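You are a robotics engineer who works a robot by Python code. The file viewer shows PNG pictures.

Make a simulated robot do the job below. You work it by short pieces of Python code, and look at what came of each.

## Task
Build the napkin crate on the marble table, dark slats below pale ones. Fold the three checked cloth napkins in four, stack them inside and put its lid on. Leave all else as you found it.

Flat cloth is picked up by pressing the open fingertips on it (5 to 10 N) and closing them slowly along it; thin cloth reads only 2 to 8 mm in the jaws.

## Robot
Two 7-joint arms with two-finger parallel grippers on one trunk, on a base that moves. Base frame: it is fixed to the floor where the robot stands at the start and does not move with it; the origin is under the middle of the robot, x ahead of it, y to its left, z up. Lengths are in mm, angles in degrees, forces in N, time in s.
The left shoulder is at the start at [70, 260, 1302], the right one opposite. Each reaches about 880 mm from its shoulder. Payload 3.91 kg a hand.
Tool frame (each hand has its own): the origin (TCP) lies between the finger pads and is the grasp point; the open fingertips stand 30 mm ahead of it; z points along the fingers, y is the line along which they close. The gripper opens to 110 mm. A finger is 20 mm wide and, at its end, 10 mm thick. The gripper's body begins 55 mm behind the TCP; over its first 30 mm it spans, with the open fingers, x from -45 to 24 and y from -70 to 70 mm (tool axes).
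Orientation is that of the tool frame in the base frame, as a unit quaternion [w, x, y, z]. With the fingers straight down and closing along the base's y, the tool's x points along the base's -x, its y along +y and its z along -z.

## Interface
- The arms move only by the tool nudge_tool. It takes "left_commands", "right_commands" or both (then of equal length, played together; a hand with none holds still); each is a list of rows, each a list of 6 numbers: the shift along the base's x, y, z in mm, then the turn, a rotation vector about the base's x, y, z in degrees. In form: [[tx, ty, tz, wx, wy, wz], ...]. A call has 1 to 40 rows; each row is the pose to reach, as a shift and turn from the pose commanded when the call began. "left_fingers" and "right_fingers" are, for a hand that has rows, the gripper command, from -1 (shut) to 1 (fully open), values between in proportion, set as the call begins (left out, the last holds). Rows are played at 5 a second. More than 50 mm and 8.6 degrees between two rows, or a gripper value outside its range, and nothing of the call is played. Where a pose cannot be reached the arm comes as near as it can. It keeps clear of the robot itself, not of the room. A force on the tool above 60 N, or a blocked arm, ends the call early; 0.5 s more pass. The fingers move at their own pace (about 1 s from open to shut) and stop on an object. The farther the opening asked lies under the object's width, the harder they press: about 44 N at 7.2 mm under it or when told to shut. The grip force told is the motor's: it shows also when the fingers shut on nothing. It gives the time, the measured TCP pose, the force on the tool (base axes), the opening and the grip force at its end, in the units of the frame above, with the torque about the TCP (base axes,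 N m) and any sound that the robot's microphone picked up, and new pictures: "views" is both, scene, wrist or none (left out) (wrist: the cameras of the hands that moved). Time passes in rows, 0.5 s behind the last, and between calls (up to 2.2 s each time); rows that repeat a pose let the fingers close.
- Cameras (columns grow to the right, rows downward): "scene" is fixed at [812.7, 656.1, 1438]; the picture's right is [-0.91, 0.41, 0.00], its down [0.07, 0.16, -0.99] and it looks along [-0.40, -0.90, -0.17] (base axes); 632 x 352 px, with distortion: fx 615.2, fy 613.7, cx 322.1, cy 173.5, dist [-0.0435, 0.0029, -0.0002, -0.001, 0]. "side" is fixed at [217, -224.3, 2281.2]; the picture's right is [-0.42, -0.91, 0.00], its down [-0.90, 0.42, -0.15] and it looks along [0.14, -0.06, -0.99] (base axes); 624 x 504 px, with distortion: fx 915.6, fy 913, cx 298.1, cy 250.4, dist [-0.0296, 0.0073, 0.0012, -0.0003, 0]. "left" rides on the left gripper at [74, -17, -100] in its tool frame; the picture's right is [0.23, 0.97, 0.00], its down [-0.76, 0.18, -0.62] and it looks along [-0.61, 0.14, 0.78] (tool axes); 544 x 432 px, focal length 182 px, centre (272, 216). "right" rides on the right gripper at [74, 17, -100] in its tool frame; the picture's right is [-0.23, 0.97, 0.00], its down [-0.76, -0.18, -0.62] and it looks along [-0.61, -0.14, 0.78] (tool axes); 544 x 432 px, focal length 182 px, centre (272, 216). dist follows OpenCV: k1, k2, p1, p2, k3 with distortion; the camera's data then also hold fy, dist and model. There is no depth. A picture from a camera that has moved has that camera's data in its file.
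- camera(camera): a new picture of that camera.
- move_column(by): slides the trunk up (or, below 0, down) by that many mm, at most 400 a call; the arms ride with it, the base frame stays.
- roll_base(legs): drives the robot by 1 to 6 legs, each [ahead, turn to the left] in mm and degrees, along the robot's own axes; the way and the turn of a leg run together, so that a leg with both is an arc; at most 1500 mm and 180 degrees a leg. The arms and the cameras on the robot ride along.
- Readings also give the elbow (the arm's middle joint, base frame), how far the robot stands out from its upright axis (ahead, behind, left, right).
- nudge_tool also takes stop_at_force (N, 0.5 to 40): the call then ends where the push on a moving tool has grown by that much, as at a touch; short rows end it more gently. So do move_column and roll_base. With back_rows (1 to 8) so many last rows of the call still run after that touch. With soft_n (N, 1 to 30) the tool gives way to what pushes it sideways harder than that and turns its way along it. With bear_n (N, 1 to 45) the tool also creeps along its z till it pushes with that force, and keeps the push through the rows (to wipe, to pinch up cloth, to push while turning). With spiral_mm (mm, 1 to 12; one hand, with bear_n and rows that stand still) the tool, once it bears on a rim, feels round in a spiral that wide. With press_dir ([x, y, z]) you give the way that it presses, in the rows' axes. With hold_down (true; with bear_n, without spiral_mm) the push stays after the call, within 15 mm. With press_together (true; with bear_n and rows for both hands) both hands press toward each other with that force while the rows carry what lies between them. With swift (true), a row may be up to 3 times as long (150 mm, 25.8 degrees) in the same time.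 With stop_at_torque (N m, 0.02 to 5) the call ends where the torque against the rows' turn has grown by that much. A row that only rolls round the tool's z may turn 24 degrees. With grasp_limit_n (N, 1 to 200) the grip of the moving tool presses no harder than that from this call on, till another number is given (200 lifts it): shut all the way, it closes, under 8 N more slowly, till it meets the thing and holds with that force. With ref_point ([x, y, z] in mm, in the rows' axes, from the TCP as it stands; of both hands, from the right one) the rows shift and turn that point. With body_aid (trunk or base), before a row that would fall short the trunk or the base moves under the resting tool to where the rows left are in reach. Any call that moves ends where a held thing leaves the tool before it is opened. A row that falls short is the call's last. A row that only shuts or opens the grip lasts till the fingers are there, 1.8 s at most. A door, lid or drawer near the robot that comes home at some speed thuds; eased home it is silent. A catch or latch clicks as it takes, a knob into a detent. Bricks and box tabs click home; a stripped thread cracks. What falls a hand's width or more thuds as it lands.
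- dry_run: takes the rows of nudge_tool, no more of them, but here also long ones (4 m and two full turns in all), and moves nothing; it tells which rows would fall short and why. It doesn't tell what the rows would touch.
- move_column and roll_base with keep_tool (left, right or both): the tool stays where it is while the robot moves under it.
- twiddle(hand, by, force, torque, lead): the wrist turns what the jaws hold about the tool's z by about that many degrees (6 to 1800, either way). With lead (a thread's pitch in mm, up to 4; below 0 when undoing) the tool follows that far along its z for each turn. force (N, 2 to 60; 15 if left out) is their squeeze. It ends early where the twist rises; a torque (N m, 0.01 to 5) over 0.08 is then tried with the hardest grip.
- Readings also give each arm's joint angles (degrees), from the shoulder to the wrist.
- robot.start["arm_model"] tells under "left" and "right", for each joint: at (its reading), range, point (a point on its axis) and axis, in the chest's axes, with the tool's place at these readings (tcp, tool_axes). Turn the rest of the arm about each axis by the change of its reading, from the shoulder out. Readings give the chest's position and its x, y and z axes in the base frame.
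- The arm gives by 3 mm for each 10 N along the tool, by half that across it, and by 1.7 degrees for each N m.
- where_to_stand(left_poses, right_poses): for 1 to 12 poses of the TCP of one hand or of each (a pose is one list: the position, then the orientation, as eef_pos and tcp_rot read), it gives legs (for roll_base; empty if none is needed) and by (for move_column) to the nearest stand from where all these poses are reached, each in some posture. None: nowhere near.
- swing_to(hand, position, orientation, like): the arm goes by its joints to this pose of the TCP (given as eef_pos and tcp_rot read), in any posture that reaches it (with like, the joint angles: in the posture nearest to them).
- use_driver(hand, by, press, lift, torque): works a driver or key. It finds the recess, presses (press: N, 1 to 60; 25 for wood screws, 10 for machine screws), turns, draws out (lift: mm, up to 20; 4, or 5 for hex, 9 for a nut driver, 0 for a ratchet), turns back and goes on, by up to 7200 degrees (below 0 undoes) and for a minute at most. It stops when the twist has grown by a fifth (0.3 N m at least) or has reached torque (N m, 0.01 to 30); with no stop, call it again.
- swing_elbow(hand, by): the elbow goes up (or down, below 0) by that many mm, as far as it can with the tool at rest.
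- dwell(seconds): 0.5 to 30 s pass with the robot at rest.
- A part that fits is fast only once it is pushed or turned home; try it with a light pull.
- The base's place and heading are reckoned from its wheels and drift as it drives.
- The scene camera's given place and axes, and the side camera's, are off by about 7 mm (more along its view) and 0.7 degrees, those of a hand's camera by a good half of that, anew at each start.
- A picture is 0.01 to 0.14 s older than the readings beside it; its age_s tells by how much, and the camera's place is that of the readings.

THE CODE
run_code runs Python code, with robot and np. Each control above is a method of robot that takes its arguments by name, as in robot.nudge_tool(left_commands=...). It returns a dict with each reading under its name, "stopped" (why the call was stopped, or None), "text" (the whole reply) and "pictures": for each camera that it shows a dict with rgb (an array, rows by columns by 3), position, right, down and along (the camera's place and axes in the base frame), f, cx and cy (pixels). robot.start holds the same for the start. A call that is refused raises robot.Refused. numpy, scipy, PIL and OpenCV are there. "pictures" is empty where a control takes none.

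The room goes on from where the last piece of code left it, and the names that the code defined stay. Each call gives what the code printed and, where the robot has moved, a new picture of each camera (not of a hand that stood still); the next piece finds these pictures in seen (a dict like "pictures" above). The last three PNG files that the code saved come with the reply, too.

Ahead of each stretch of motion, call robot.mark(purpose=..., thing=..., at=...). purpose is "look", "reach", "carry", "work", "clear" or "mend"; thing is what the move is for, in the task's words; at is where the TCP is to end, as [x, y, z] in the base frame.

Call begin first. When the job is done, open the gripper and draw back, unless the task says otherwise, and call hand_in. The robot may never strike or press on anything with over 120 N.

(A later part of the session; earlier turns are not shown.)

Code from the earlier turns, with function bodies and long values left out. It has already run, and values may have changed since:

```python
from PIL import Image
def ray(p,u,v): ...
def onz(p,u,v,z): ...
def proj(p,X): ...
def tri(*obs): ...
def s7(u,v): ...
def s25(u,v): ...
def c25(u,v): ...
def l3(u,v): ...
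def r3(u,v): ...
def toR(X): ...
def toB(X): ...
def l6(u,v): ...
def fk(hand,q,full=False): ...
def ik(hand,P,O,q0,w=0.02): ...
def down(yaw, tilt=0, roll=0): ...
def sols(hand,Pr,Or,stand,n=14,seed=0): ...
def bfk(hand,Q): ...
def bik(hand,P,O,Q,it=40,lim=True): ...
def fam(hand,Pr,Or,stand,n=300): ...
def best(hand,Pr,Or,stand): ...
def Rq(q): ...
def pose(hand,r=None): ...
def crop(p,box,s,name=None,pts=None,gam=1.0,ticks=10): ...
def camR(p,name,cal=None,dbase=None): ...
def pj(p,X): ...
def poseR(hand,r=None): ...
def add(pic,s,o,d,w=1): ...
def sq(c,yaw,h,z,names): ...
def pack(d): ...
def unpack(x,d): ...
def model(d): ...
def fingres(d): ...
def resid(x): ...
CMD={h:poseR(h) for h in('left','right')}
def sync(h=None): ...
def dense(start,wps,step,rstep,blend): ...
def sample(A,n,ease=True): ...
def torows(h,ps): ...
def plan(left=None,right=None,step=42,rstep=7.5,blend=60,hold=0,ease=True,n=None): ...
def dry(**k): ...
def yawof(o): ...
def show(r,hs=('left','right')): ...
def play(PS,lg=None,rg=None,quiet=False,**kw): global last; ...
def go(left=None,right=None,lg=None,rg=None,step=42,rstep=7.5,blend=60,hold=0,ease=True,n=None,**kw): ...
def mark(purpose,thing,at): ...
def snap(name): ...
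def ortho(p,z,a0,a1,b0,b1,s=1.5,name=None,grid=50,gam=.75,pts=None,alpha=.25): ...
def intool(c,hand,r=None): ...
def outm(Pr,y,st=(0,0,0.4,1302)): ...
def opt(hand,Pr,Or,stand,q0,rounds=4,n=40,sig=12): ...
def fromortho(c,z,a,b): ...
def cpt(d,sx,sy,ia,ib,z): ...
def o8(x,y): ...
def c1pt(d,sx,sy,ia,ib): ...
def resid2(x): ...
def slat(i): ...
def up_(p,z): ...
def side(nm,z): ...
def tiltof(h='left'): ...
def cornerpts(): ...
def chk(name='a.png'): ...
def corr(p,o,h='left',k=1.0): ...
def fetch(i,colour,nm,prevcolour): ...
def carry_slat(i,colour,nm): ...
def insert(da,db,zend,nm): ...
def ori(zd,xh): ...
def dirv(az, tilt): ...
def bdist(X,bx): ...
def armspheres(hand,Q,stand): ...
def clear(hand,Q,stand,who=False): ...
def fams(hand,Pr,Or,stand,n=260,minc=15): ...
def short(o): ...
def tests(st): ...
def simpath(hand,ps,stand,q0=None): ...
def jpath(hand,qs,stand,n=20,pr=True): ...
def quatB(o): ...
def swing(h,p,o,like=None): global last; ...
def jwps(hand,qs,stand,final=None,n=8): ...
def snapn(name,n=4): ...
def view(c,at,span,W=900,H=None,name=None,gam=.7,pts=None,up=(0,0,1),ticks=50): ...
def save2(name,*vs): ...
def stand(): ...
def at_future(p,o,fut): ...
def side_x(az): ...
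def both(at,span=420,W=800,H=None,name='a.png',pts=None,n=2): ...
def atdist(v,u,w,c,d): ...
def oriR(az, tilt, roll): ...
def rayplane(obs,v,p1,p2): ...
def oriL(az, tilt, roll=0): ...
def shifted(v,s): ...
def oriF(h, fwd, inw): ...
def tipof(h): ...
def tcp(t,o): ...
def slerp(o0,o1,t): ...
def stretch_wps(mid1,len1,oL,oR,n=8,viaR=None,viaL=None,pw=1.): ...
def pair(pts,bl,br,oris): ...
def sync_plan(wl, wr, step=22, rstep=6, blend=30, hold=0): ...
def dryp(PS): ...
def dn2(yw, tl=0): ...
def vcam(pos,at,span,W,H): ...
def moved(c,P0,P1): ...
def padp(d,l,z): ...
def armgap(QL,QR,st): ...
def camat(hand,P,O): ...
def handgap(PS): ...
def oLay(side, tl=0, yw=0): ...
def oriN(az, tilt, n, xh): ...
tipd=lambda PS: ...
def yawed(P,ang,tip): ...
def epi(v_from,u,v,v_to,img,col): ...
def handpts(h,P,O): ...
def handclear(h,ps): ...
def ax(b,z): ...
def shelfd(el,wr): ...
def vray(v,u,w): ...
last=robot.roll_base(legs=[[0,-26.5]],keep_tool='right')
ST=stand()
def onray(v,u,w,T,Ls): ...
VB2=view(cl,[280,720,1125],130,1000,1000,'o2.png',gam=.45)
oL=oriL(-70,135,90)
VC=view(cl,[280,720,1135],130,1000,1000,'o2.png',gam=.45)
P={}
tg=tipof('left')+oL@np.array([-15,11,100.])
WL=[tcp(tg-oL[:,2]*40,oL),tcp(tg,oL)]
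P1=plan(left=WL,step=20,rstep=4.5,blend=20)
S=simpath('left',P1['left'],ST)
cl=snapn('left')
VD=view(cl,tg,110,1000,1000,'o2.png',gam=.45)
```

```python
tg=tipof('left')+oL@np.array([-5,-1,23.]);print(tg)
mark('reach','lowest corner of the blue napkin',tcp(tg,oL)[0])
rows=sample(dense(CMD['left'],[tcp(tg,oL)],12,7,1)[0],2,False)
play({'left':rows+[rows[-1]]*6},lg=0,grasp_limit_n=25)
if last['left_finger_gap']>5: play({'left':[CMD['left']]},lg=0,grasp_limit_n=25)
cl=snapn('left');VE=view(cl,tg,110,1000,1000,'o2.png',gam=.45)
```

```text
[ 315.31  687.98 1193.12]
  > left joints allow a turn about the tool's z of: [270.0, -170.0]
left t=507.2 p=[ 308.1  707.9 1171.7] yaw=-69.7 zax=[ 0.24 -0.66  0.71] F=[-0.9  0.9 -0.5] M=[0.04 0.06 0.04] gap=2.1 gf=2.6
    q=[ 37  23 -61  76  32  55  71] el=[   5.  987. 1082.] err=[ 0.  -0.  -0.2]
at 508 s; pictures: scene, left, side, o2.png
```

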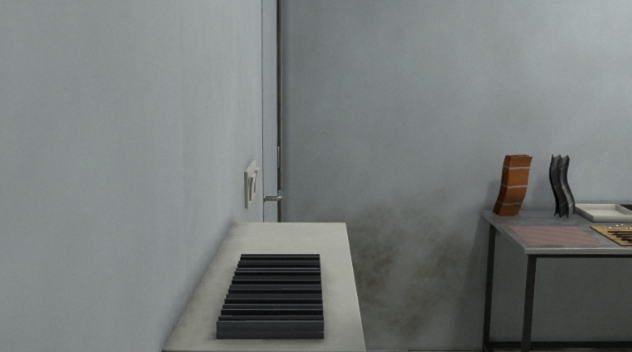

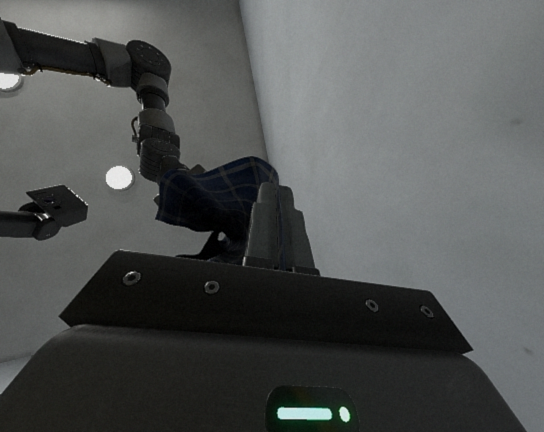

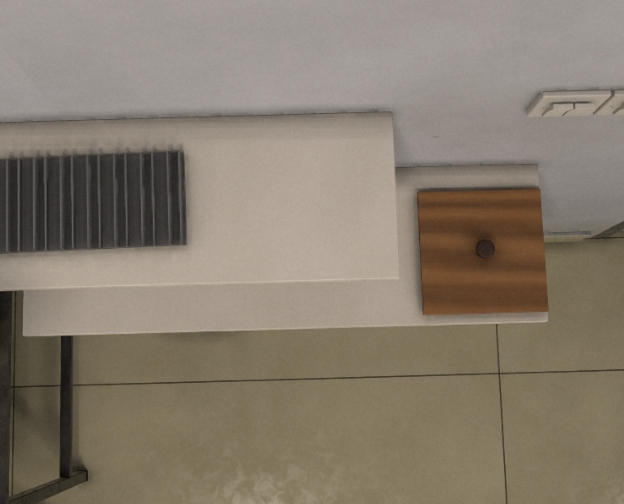

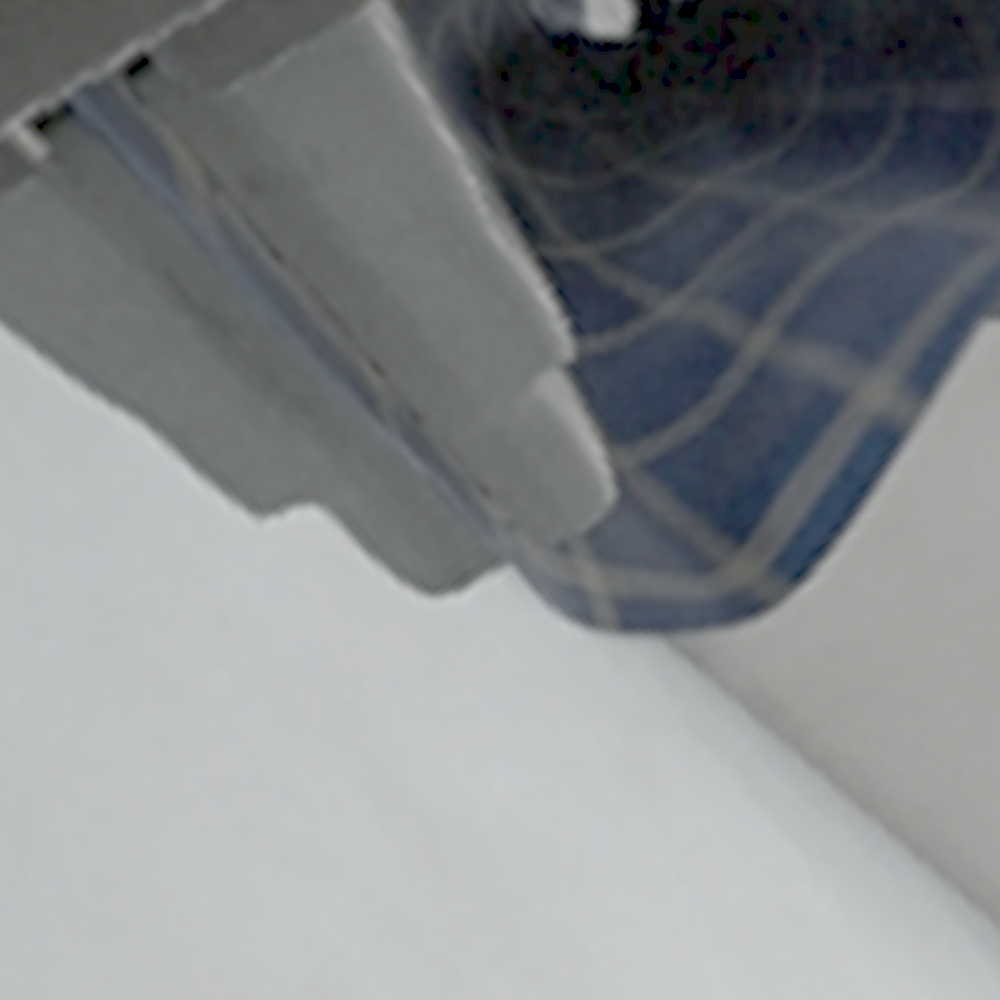

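```python
wl=[tcp([305,705,1222],oriL(-72,112,40)),tcp([295,705,1270],oriL(-72,86,-25)),tcp([290,695,1330],oriL(-70,55,-90))]
wr=[tcp([262,565,1350],dn2(62,78)),tcp([262,490,1240],dn2(66,92)),tcp([258,540,1150],dn2(66,104))]
P1=sync_plan(wl,wr,step=26,rstep=7.8,blend=30)
print(len(P1['left']),tipd(P1),min(handgap(P1)))
SS={}
for h in P1:
    S=simpath(h,P1[h],ST);SS[h]=S;print(S[::4].round());print(S[-1].round(),clear(h,S[:,:7],ST,who=True))
print(armgap(SS['left'],SS['right'],ST).min())
print(dryp(P1))
```

```text
27 [210, 199, 191, 186, 184, 185, 190, 191, 187, 184, 184, 185, 189, 195, 202, 212, 217, 214, 212, 211, 212, 214, 218, 224, 231, 236, 239] 155
[[  38.   25.  -63.   77.   32.   54.   67.    0.]
 [  50.   37.  -78.   87.   31.   43.   41.    0.]
 [  62.   45.  -88.   97.   25.   33.   15.    0.]
 [  76.   49.  -96.  102.   15.   27.  -10.    0.]
 [  89.   52. -102.  109.    5.   18.  -33.    0.]
 [ 104.   49. -106.  108.   -9.   22.  -53.    0.]
 [ 118.   44. -111.  108.  -21.   21.  -72.    0.]]
[ 122.   42. -112.  108.  -24.   20.  -76.    0.] {}
[[ 124.   24. -102.  122.  -25.  -25.  -46.    0.]
 [ 115.   40. -104.  128.  -15.  -23.  -64.    0.]
 [ 105.   52. -105.  130.   -3.  -16.  -82.    0.]
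 [  92.   58. -107.  128.   10.   -9.  -98.    0.]
 [  80.   60. -109.  123.   22.    3. -108.    0.]
 [  71.   54. -109.  119.   32.    6. -115.    0.]
 [  63.   48. -109.  112.   40.   11. -120.    0.]]
[  60.   46. -109.  110.   42.   12. -120.    0.] {}
269.0
27 rows: left hand would fall short: row 27 (row 27: joint 7 at its end (1 is at the shoulder); short by 1.0 mm and 88.0 degrees; another posture of the arm reaches the last pose; with body_aid the robot looks for a place from which the rows are in reach)
False
at 508 s; pictures: scene, side
```

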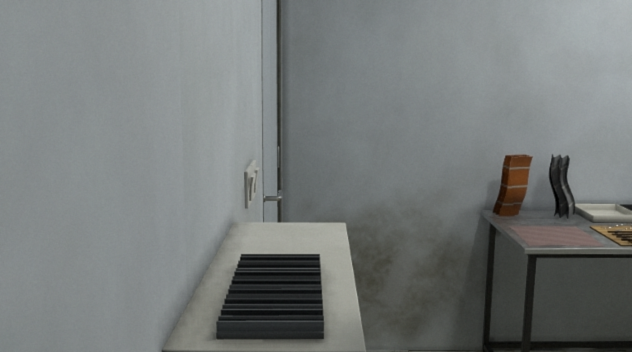

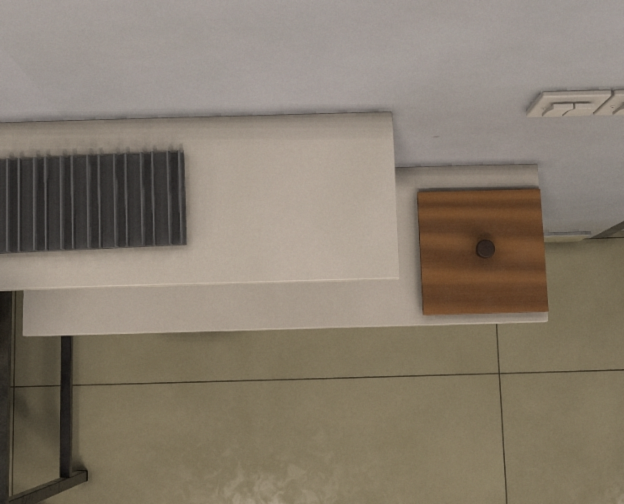

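```python
wl=[tcp([305,705,1222],oriL(-72,112,42)),tcp([295,705,1270],oriL(-72,86,-20)),tcp([290,695,1330],oriL(-70,55,-80))]
P1=sync_plan(wl,wr,step=26,rstep=7.8,blend=30)
assert dryp(P1)
mark('work','hang the blue napkin from its corner',wl[-1][0])
play(P1,lg=0,rg=0,grasp_limit_n=25)
cl=snapn('left');cr=snapn('right')
Image.fromarray(cl['rgb']).resize((1088,864)).save('o1.png')
Image.fromarray(((cr['rgb']/255.)**.7*255).astype(np.uint8)).resize((1088,864)).save('o2.png')
```

```text
26 rows: every row is in reach
  > left joints allow a turn about the tool's z of: [110.0, -250.0]
  > right joints allow a turn about the tool's z of: [300.0, -50.0]
left t=513.6 p=[ 281.4  717.8 1347. ] yaw=115.8 zax=[ 0.28 -0.77 -0.57] F=[-0.5 -0.7 -2. ] M=[-0.13 -0.07  0.04] gap=1.8 gf=27.0
    q=[ 120   42 -110  108  -26   20  -67] el=[  36. 1097. 1502.] err=[-0.2 -0.3 -0.2]
right t=513.6 p=[ 245.7  512.5 1143.6] yaw=-113.9 zax=[0.39 0.89 0.24] F=[1.3 3.1 4.8] M=[-0.31  0.11  0.05] gap=2.1 gf=22.4
    q=[  61   46 -109  110   42   12 -120] el=[  67.   91. 1212.] err=[-0.5 -0.9  0.9]
at 514 s; pictures: scene, right, left, side, o1.png, o2.png
```

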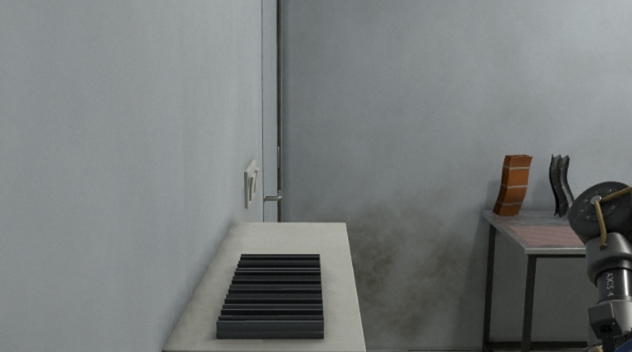

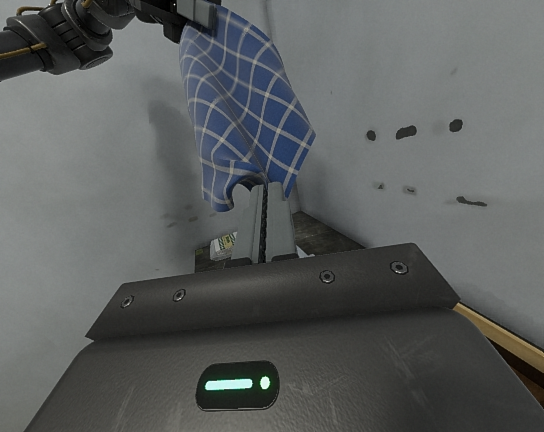

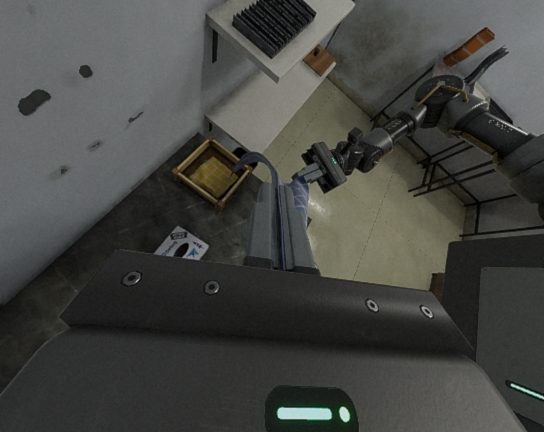

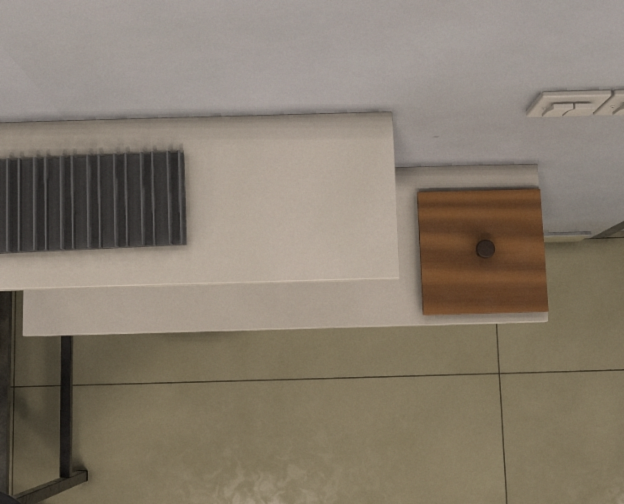

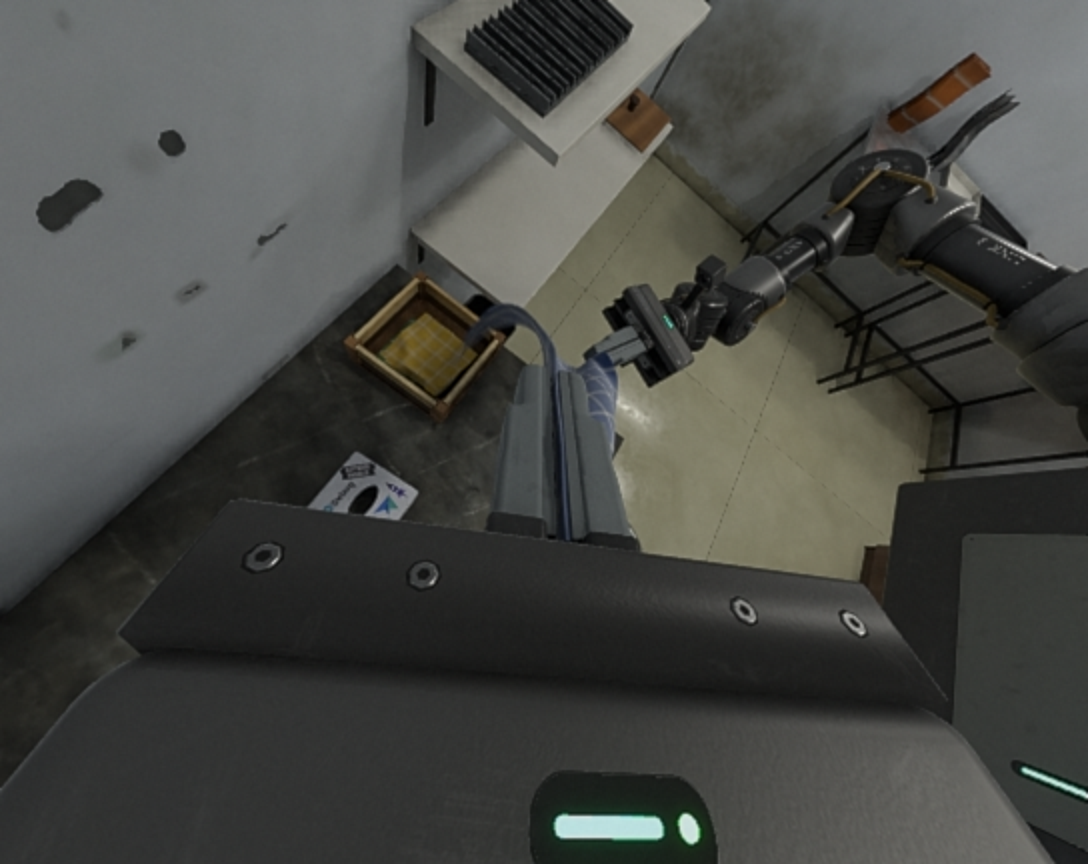

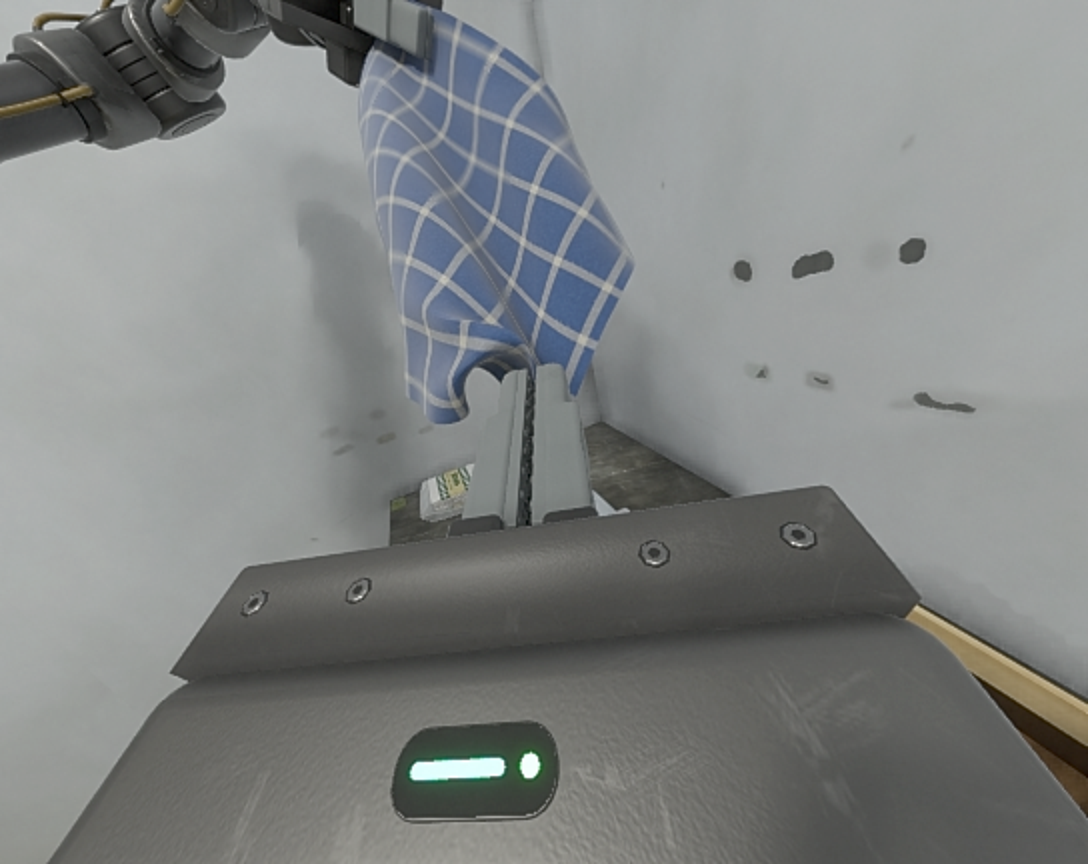

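```python
mark('clear','blue napkin',tcp([262,535,1135],dn2(66,108))[0])
go(right=[tcp([262,535,1135],dn2(66,108))],n=3,ease=False,hold=3,rg=48,grasp_limit_n=200)
robot.dwell(seconds=2)
cl=snapn('left');cr=snapn('right');CR_a=cr;PL0=poseR('left')
Image.fromarray(cl['rgb']).resize((1088,864)).save('o1.png')
RA=view(cr,[290,690,1170],380,900,1100,'o2.png')
```

```text
> right joints allow a turn about the tool's z of: [300.0, -60.0]
right t=515.5 p=[ 249.5  507.5 1125.8] yaw=-113.8 zax=[0.38 0.87 0.3 ] F=[1.6 1.6 3.7] M=[-0.35  0.12  0.1 ] gap=47.6 gf=0.1
    q=[  56   44 -108  104   47   18 -119] el=[  62.  101. 1190.] err=[-0.9 -1.4  0.1]
at 518 s; pictures: scene, right, side, o1.png, o2.png
```

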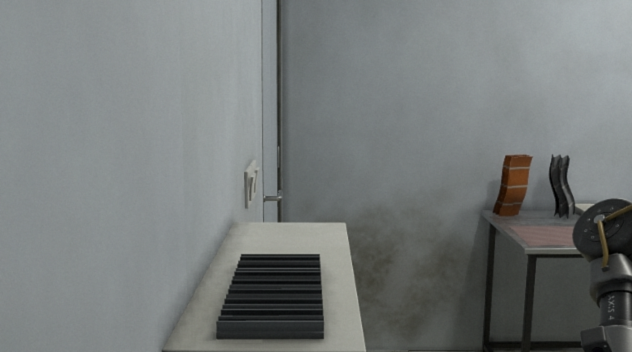

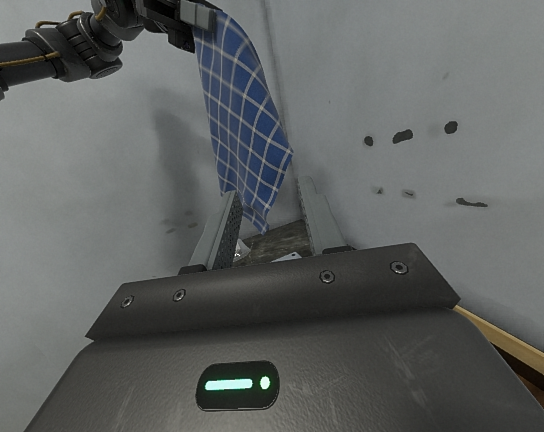

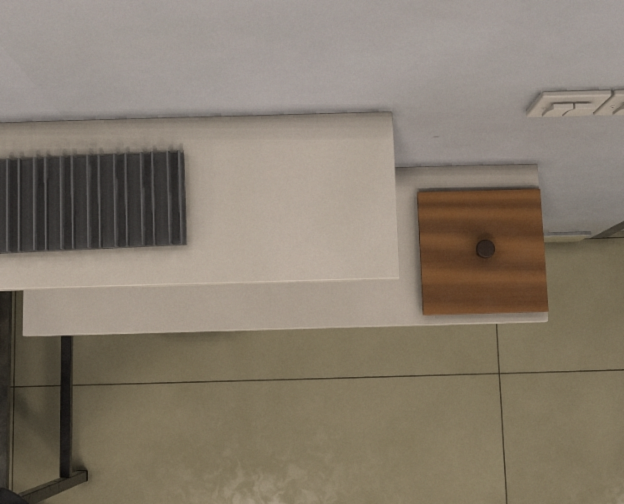

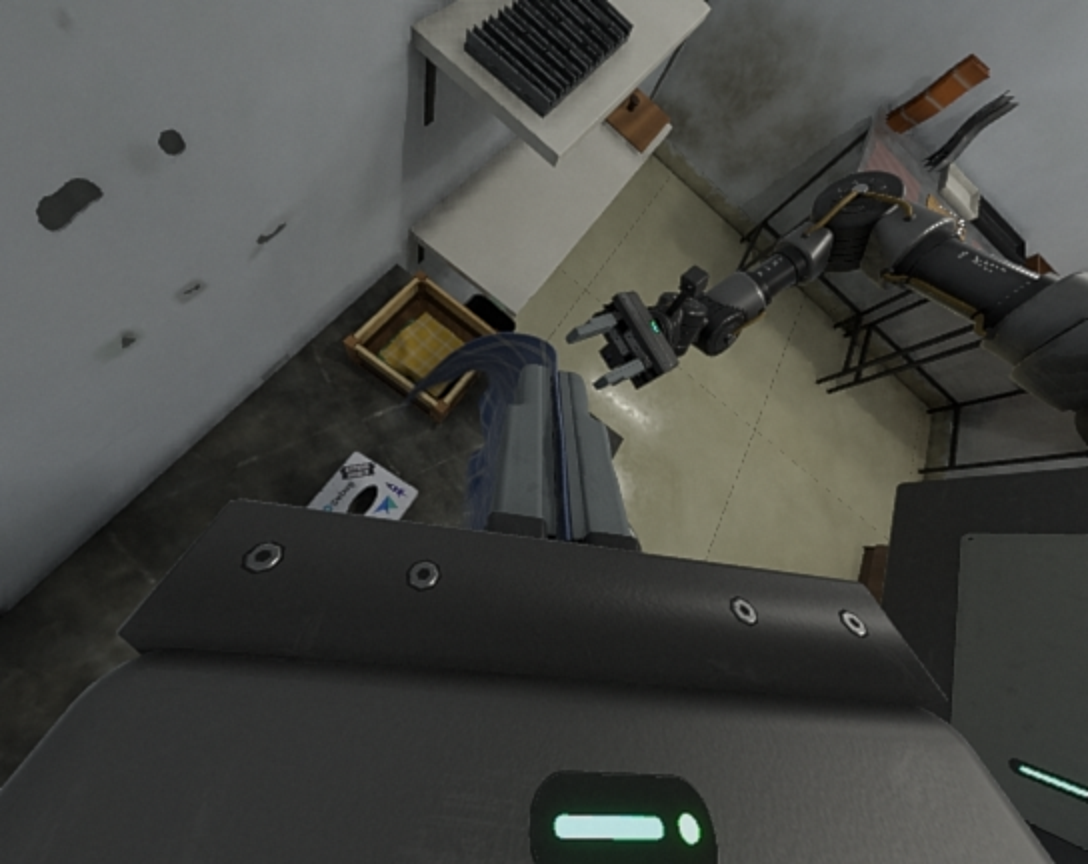

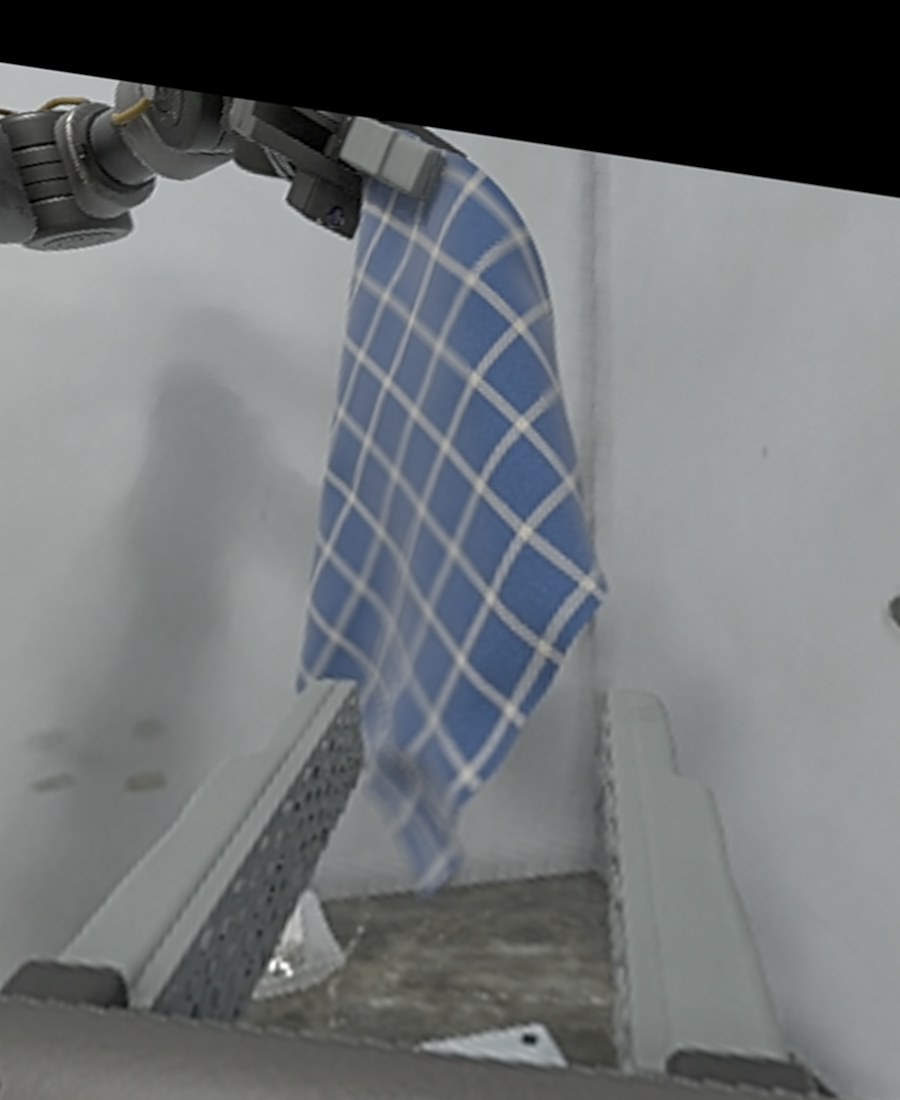

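```python
cl=snapn('left');cr=snapn('right')
RA=view(cr,[340,680,1160],220,900,1000,'o1.png')
LA=view(cl,[340,680,1160],220,900,900,'o2.png',gam=.5,up=(1,0,0))
print(cl['position'],cr['position'])
```

```text
[ 298.53  764.48 1457.77] [ 218.2   392.78 1165.69]
at 520 s; pictures: o1.png, o2.png
```

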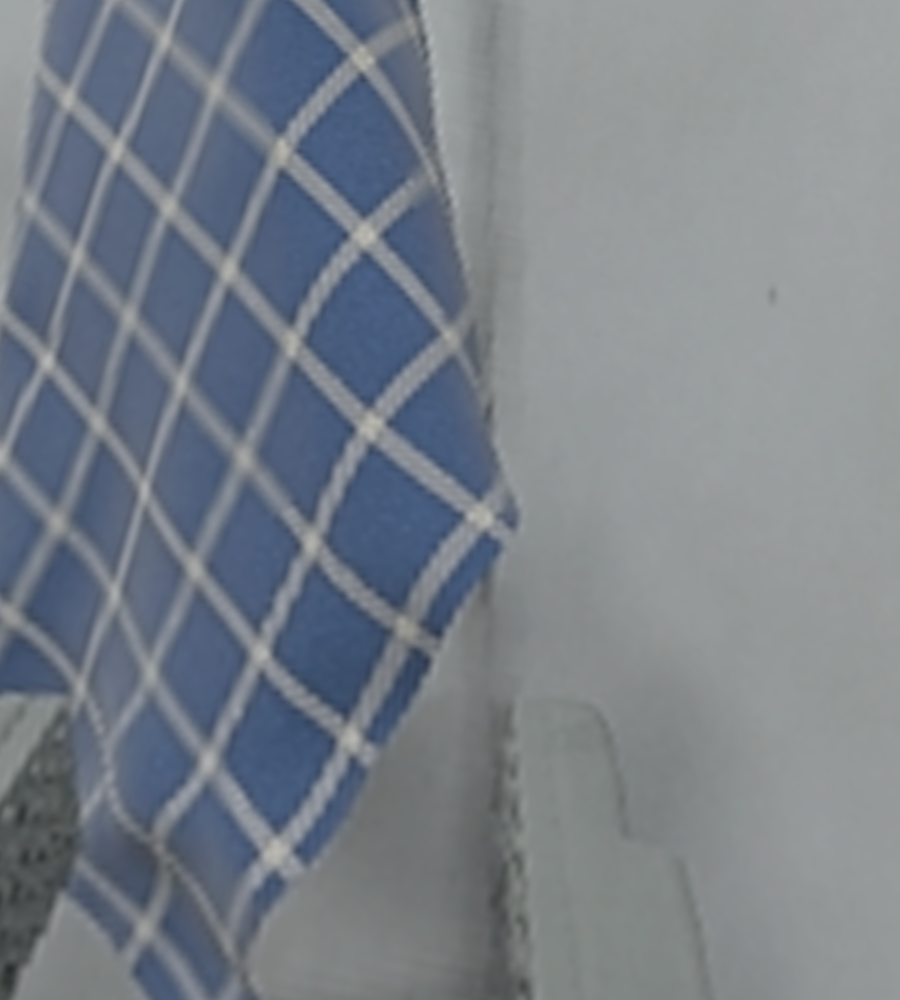

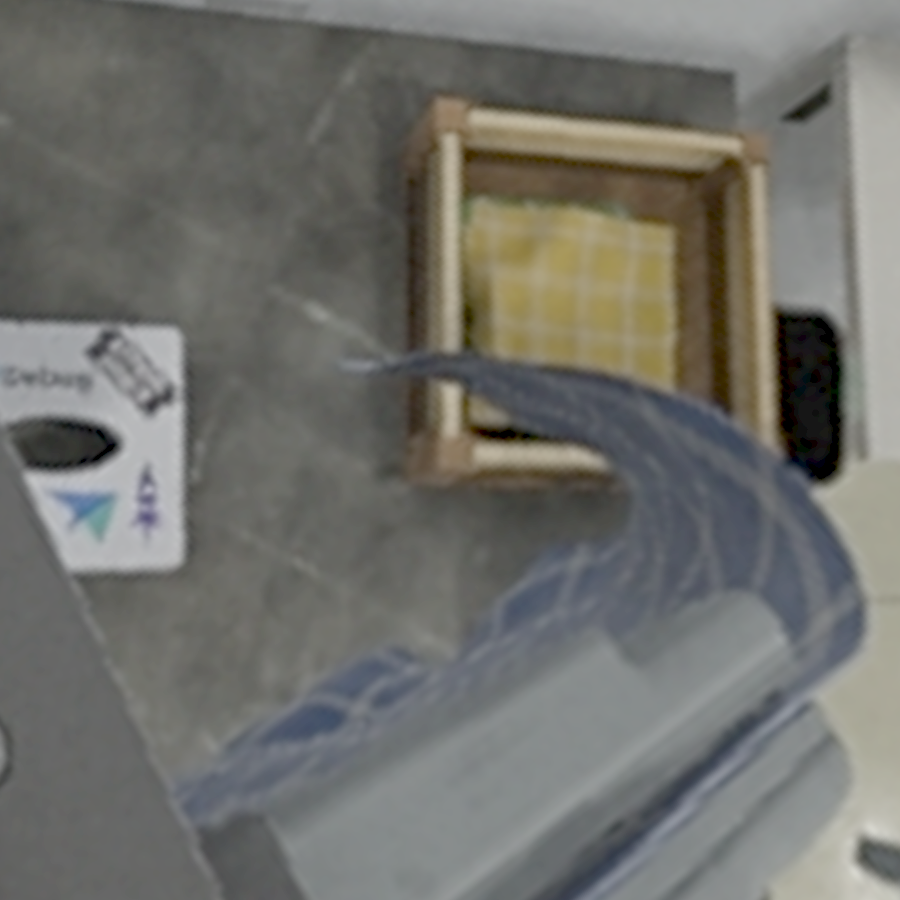

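```python
RA=view(cr,[290,720,1170],340,900,1100,'o1.png');CR_a=cr;PL0=poseR('left')
T=tipof('left');print(T)
```

```text
[ 290.  695. 1330.]
at 520 s; pictures: o1.png
```

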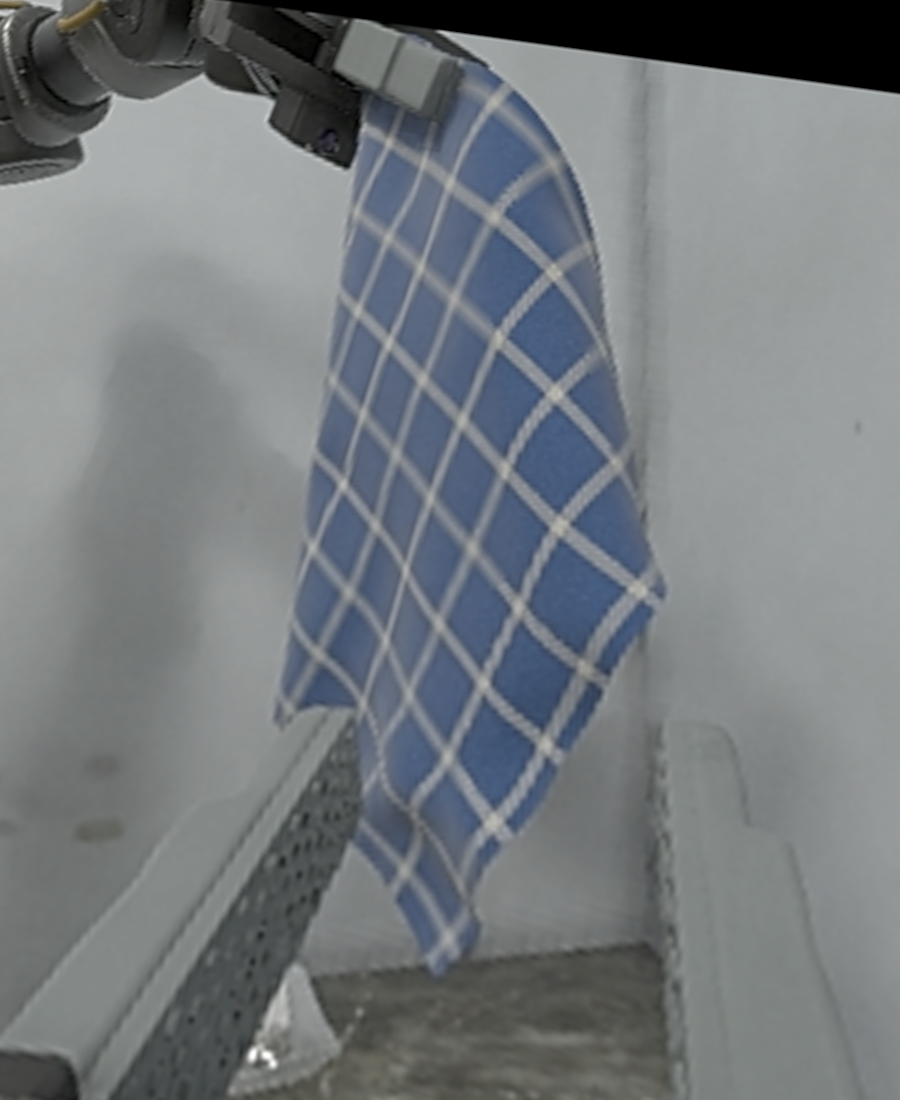

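```python
ST=stand()
for tip,az,tl in (([290,830,1300],85,45),([290,800,1250],85,45),([300,860,1280],70,45),([280,800,1250],95,35)):
    W=[tcp([295,740,1320],dn2(-20,50)),tcp([295,790,1305],dn2(30,47)),tcp(tip,dn2(az,tl))]
    Px=plan(left=W,step=22,rstep=6,blend=30);S=simpath('left',Px['left'],ST);print(tip,az,tl,len(S));print(S[::6].round(),S[-1].round(),clear('left',S[:,:7],ST,who=True))
    print(short(fams('left',*W[-1],ST)))
```

```text
[290, 830, 1300] 85 45 27
[[ 121.   42. -110.  110.  -27.   16.  -65.    0.]
 [ 132.   35. -113.  125.  -47.  -15.  -28.    0.]
 [ 139.   14. -119.  124.  -69.  -14.   20.    0.]
 [ 137.    0. -124.  108.  -82.    5.   45.    0.]
 [ 135.  -14. -143.   83.  -84.   33.   52.    0.]] [ 133.  -17. -147.   78.  -84.   39.   51.    9.] {}
--
[290, 800, 1250] 85 45 27
[[ 121.   42. -110.  110.  -27.   16.  -65.    0.]
 [ 132.   35. -113.  125.  -47.  -15.  -28.    0.]
 [ 139.   14. -119.  124.  -69.  -14.   20.    0.]
 [ 136.   -1. -124.  108.  -82.    4.   46.    0.]
 [ 129.  -17. -141.   82.  -84.   31.   57.    0.]] [ 128.  -20. -146.   77.  -84.   37.   57.    0.] {}
OUT0(q7 57)
[300, 860, 1280] 70 45 24
[[ 121.   42. -110.  110.  -27.   16.  -65.    0.]
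 [ 132.   34. -113.  125.  -47.  -15.  -27.    0.]
 [ 139.   14. -120.  123.  -69.  -13.   22.    0.]
 [ 136.    1. -126.  108.  -82.    4.   45.    0.]] [ 133.   -4. -137.   93.  -84.   19.   51.    0.] {}
OUT5(q7 53)
[280, 800, 1250] 95 35 29
[[ 121.   42. -110.  110.  -27.   16.  -65.    0.]
 [ 132.   35. -113.  125.  -47.  -14.  -28.    0.]
 [ 139.   15. -119.  124.  -68.  -14.   20.    0.]
 [ 136.    1. -124.  109.  -81.    5.   46.    0.]
 [ 131.   -9. -134.   87.  -84.   29.   58.    0.]] [ 128.  -14. -143.   75.  -84.   44.   61.    0.] {}
OUT1(q7 62)
at 520 s; pictures: none, as the robot has not moved
```

```python
WL=[tcp([305,735,1320],dn2(-15,50)),tcp([325,790,1310],dn2(42,45))]
WR=[tcp([135,590,1095],dn2(38,112))]
P1=plan(left=WL,right=WR,step=22,rstep=5,blend=30)
SS={}
for h in P1:
    S=simpath(h,P1[h],ST);SS[h]=S;print(S[::6].round());print(S[-1].round(),clear(h,S[:,:7],ST,who=True))
print(armgap(SS['left'],SS['right'],ST).min(),min(handgap(P1)))
assert dryp(P1)
mark('reach','side corner of the blue napkin',[190,720,1140])
play(P1)
robot.dwell(seconds=1.5)
cl=snapn('left');cr=snapn('right')
Image.fromarray(cl['rgb']).resize((1088,864)).save('o1.png')
RB=view(cr,[300,780,1150],400,1000,1100,'o2.png')
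```

```text
[[ 121.   42. -110.  110.  -27.   17.  -65.    0.]
 [ 129.   36. -112.  122.  -42.  -11.  -35.    0.]
 [ 136.   19. -117.  122.  -62.  -17.    5.    0.]
 [ 137.    6. -121.  109.  -76.   -4.   30.    0.]]
[ 135.   -0. -124.   99.  -82.    5.   36.    0.] {}
[[  56.   44. -107.  105.   47.   17. -120.    0.]
 [  49.   41. -108.  112.   54.    9. -134.    0.]
 [  41.   36. -108.  116.   62.    5. -149.    0.]
 [  32.   30. -108.  117.   70.    4. -162.    0.]]
[  27.   26. -107.  117.   73.    6. -168.    0.] {}
327.0 228
23 rows: every row is in reach
  > left joints allow a turn about the tool's z of: [210.0, -130.0]
  > right joints allow a turn about the tool's z of: [340.0, 0.0]
left t=526.1 p=[ 309.1  775.5 1331.6] yaw=-138.3 zax=[ 0.53  0.47 -0.7 ] F=[-0.4  0.8 -0.3] M=[-0.07 -0.06 -0.12] gap=1.8 gf=27.0
    q=[ 139   -3 -130  101  -75    8   38] el=[  50.  823. 1628.] err=[-0.2 -0.3  0.4]
right t=526.1 p=[ 112.8  572.4 1084.1] yaw=-142.1 zax=[0.73 0.57 0.38] F=[1.  1.3 3.9] M=[-0.21  0.31 -0.05] gap=47.6 gf=0.2
    q=[  25   27 -104  117   70    6 -169] el=[ -37.  195. 1038.] err=[-0.3 -0.5  0.3]
at 528 s; pictures: scene, right, left, side, o1.png, o2.png
```

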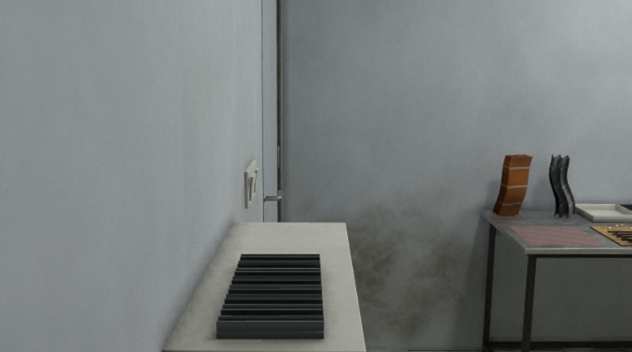

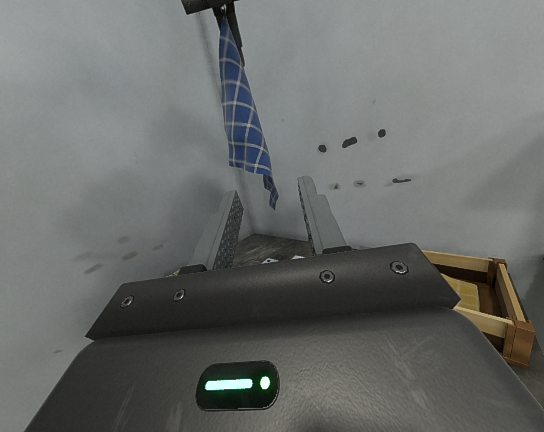

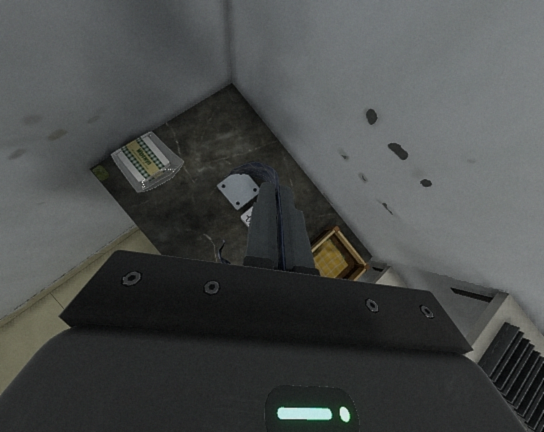

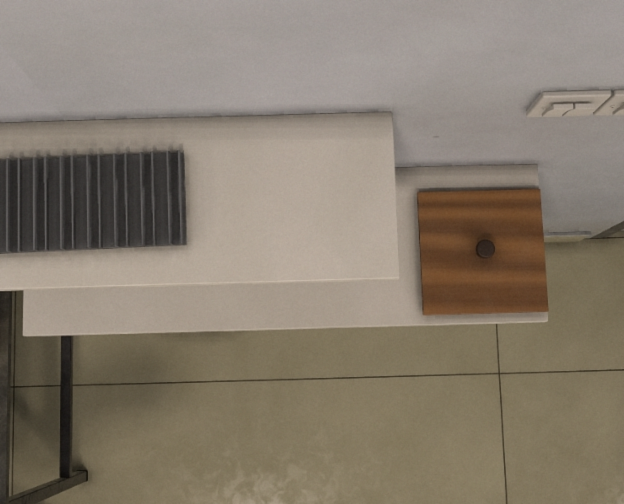

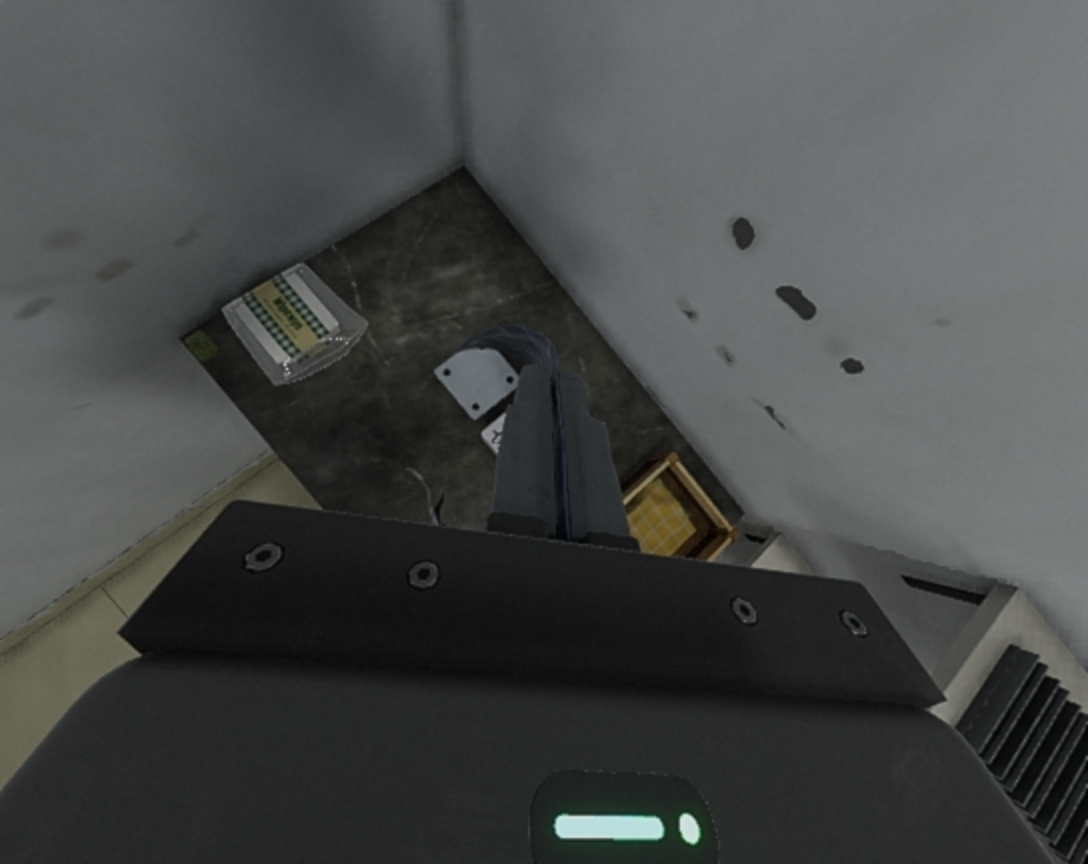

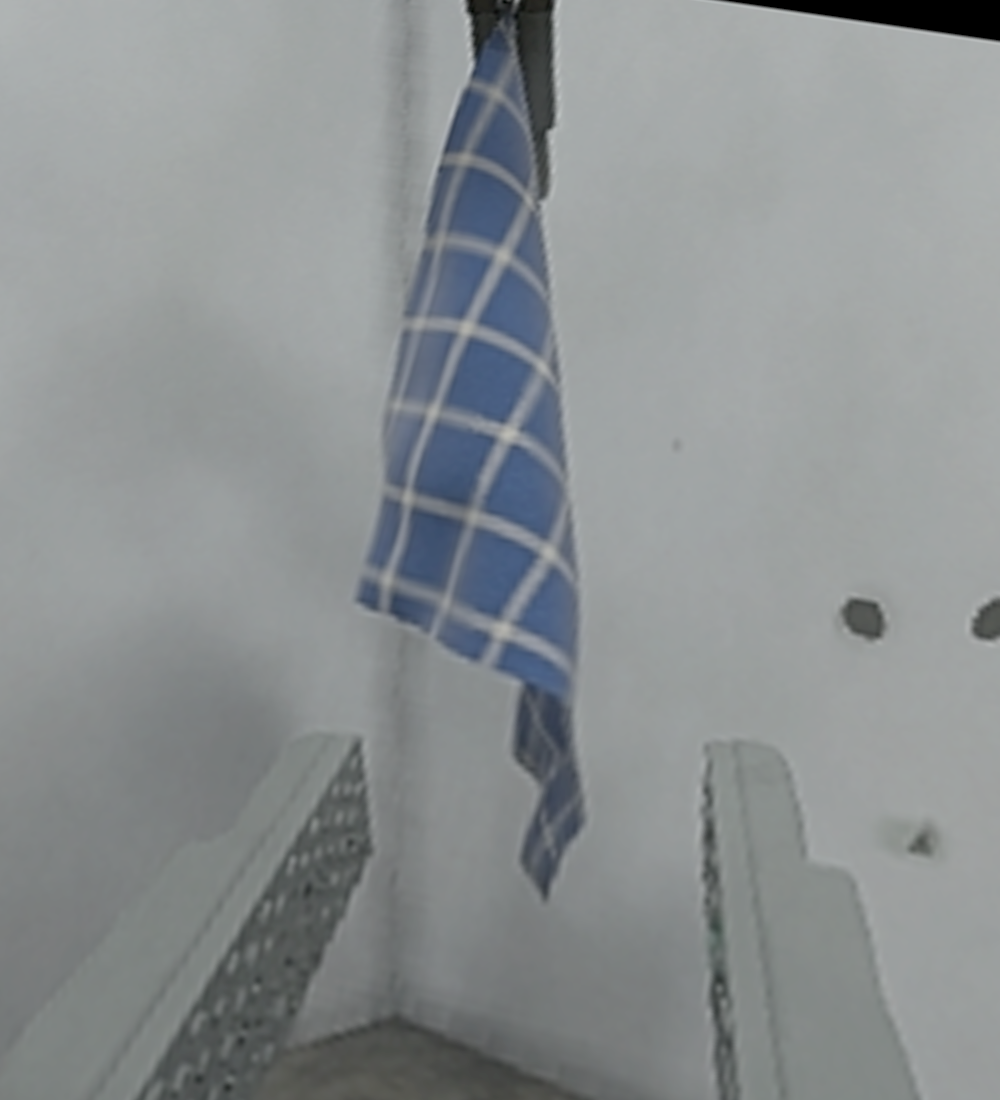

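```python
WL=[tcp([330,790,1322],dn2(38,70)),tcp([335,790,1335],dn2(34,95))]
WR=[tcp([130,625,1050],oriR(32,113,-5)),tcp([135,665,1010],oriR(26,115,80))]
P1=plan(left=WL,right=WR,step=22,rstep=8,blend=20)
SS={}
for h in P1:
    S=simpath(h,P1[h],ST);SS[h]=S;print(S[::6].round());print(S[-1].round(),clear(h,S[:,:7],ST,who=True))
print(armgap(SS['left'],SS['right'],ST).min(),min(handgap(P1)))
print(dryp(P1))
```

```text
[[ 139.   -3. -130.  101.  -75.    7.   38.    0.]
 [ 138.   -9. -133.  107.  -79.   -4.   48.    0.]
 [ 137.  -18. -139.  111.  -84.  -12.   60.    0.]
 [ 134.  -23. -147.  113.  -84.  -17.   75.   47.]]
[ 131.  -23. -147.  113.  -84.  -19.   82.  100.] {}
[[  25.   26. -104.  116.   70.    7. -164.    0.]
 [  20.   21.  -99.  108.   70.   11. -117.    0.]
 [  14.   16.  -94.  100.   68.   14.  -70.    0.]
 [   8.    9.  -85.   90.   65.   21.  -22.    0.]]
[  5.   6. -81.  86.  62.  24.   2.   0.] {'self': 40}
281.0 231
23 rows: left hand would fall short: row 14, 15, 16, 17, 18, 19, 20, 21, 22, 23 (row 14: the arm would meet the robot's body; short by 0.0 mm and 4.0 degrees; the last pose is in reach with the trunk moved by -200.0 mm; with body_aid the robot looks for a place from which the rows are in reach)
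False
at 530 s; pictures: scene, side
```

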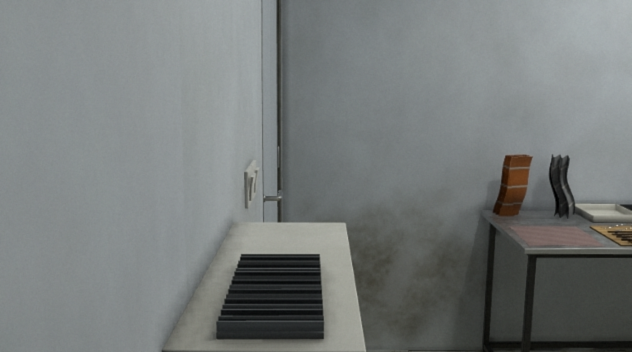

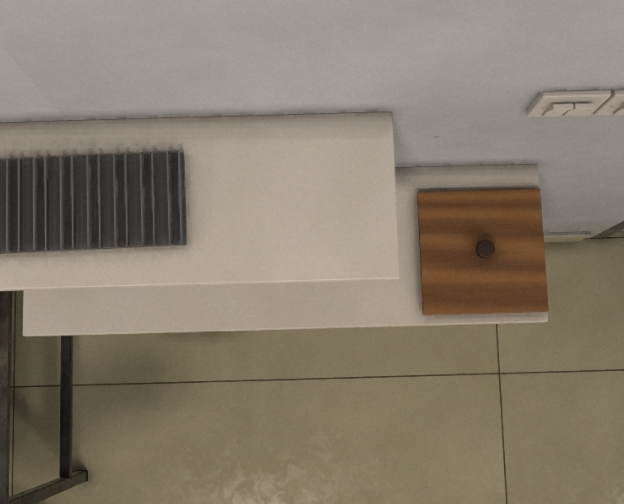

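```python
for tip in ([335,790,1335],[400,850,1335],[400,850,1400],[380,920,1330],[420,780,1350]):
    for az in (10,25,40):
        f=fams('left',*tcp(tip,dn2(az,90)),ST);print(tip,az,{k:(v[0],v[1].tolist()) for k,v in f.items()})
```

```text
[335, 790, 1335] 10 {'OUT': (12, [94, 35, -100, 131, -1, -103, -81]), 'DN': (12, [66, 29, -56, 131, -40, -103, -79])}
[335, 790, 1335] 25 {}
[335, 790, 1335] 40 {}
[400, 850, 1335] 10 {'OUT': (25, [88, 38, -78, 119, -59, -86, -41]), 'DN': (22, [41, 0, -25, 119, 61, -60, 141])}
[400, 850, 1335] 25 {'OUT': (11, [92, 34, -97, 115, 1, -103, -85]), 'DN': (9, [72, 28, -59, 113, -49, -105, -66])}
[400, 850, 1335] 40 {'DN': (1, [46, -21, -22, 99, 79, -20, 123])}
[400, 850, 1400] 10 {'OUT': (25, [87, 38, -90, 119, 54, -86, -144]), 'DN': (25, [69, 30, -39, 118, -57, -86, -76])}
[400, 850, 1400] 25 {'OUT': (11, [88, 33, -81, 115, 1, -103, -99]), 'DN': (11, [77, 29, -58, 114, -31, -104, -87])}
[400, 850, 1400] 40 {'DN': (0, [55, -23, -20, 98, 84, -23, 116])}
[380, 920, 1330] 10 {'OUT': (20, [95, 48, -117, 123, 63, -76, -132]), 'DN': (18, [34, -5, 0, 124, 25, -66, 153])}
[380, 920, 1330] 25 {'OUT': (17, [94, 45, -99, 121, -2, -98, -81]), 'DN': (15, [68, 39, -54, 120, -52, -100, -64])}
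[380, 920, 1330] 40 {'OUT': (0, [91, 36, -96, 113, 1, -114, -85]), 'DN': (6, [43, -16, -16, 109, 76, -27, 118])}
[420, 780, 1350] 10 {'OUT': (25, [94, 31, -101, 113, 16, -89, -97]), 'DN': (13, [46, -8, -32, 110, 70, -54, 135])}
[420, 780, 1350] 25 {'OUT': (9, [91, 23, -93, 106, 3, -106, -90]), 'DN': (6, [75, 17, -60, 104, -53, -109, -64])}
[420, 780, 1350] 40 {}
at 530 s; pictures: none, as the robot has not moved
```

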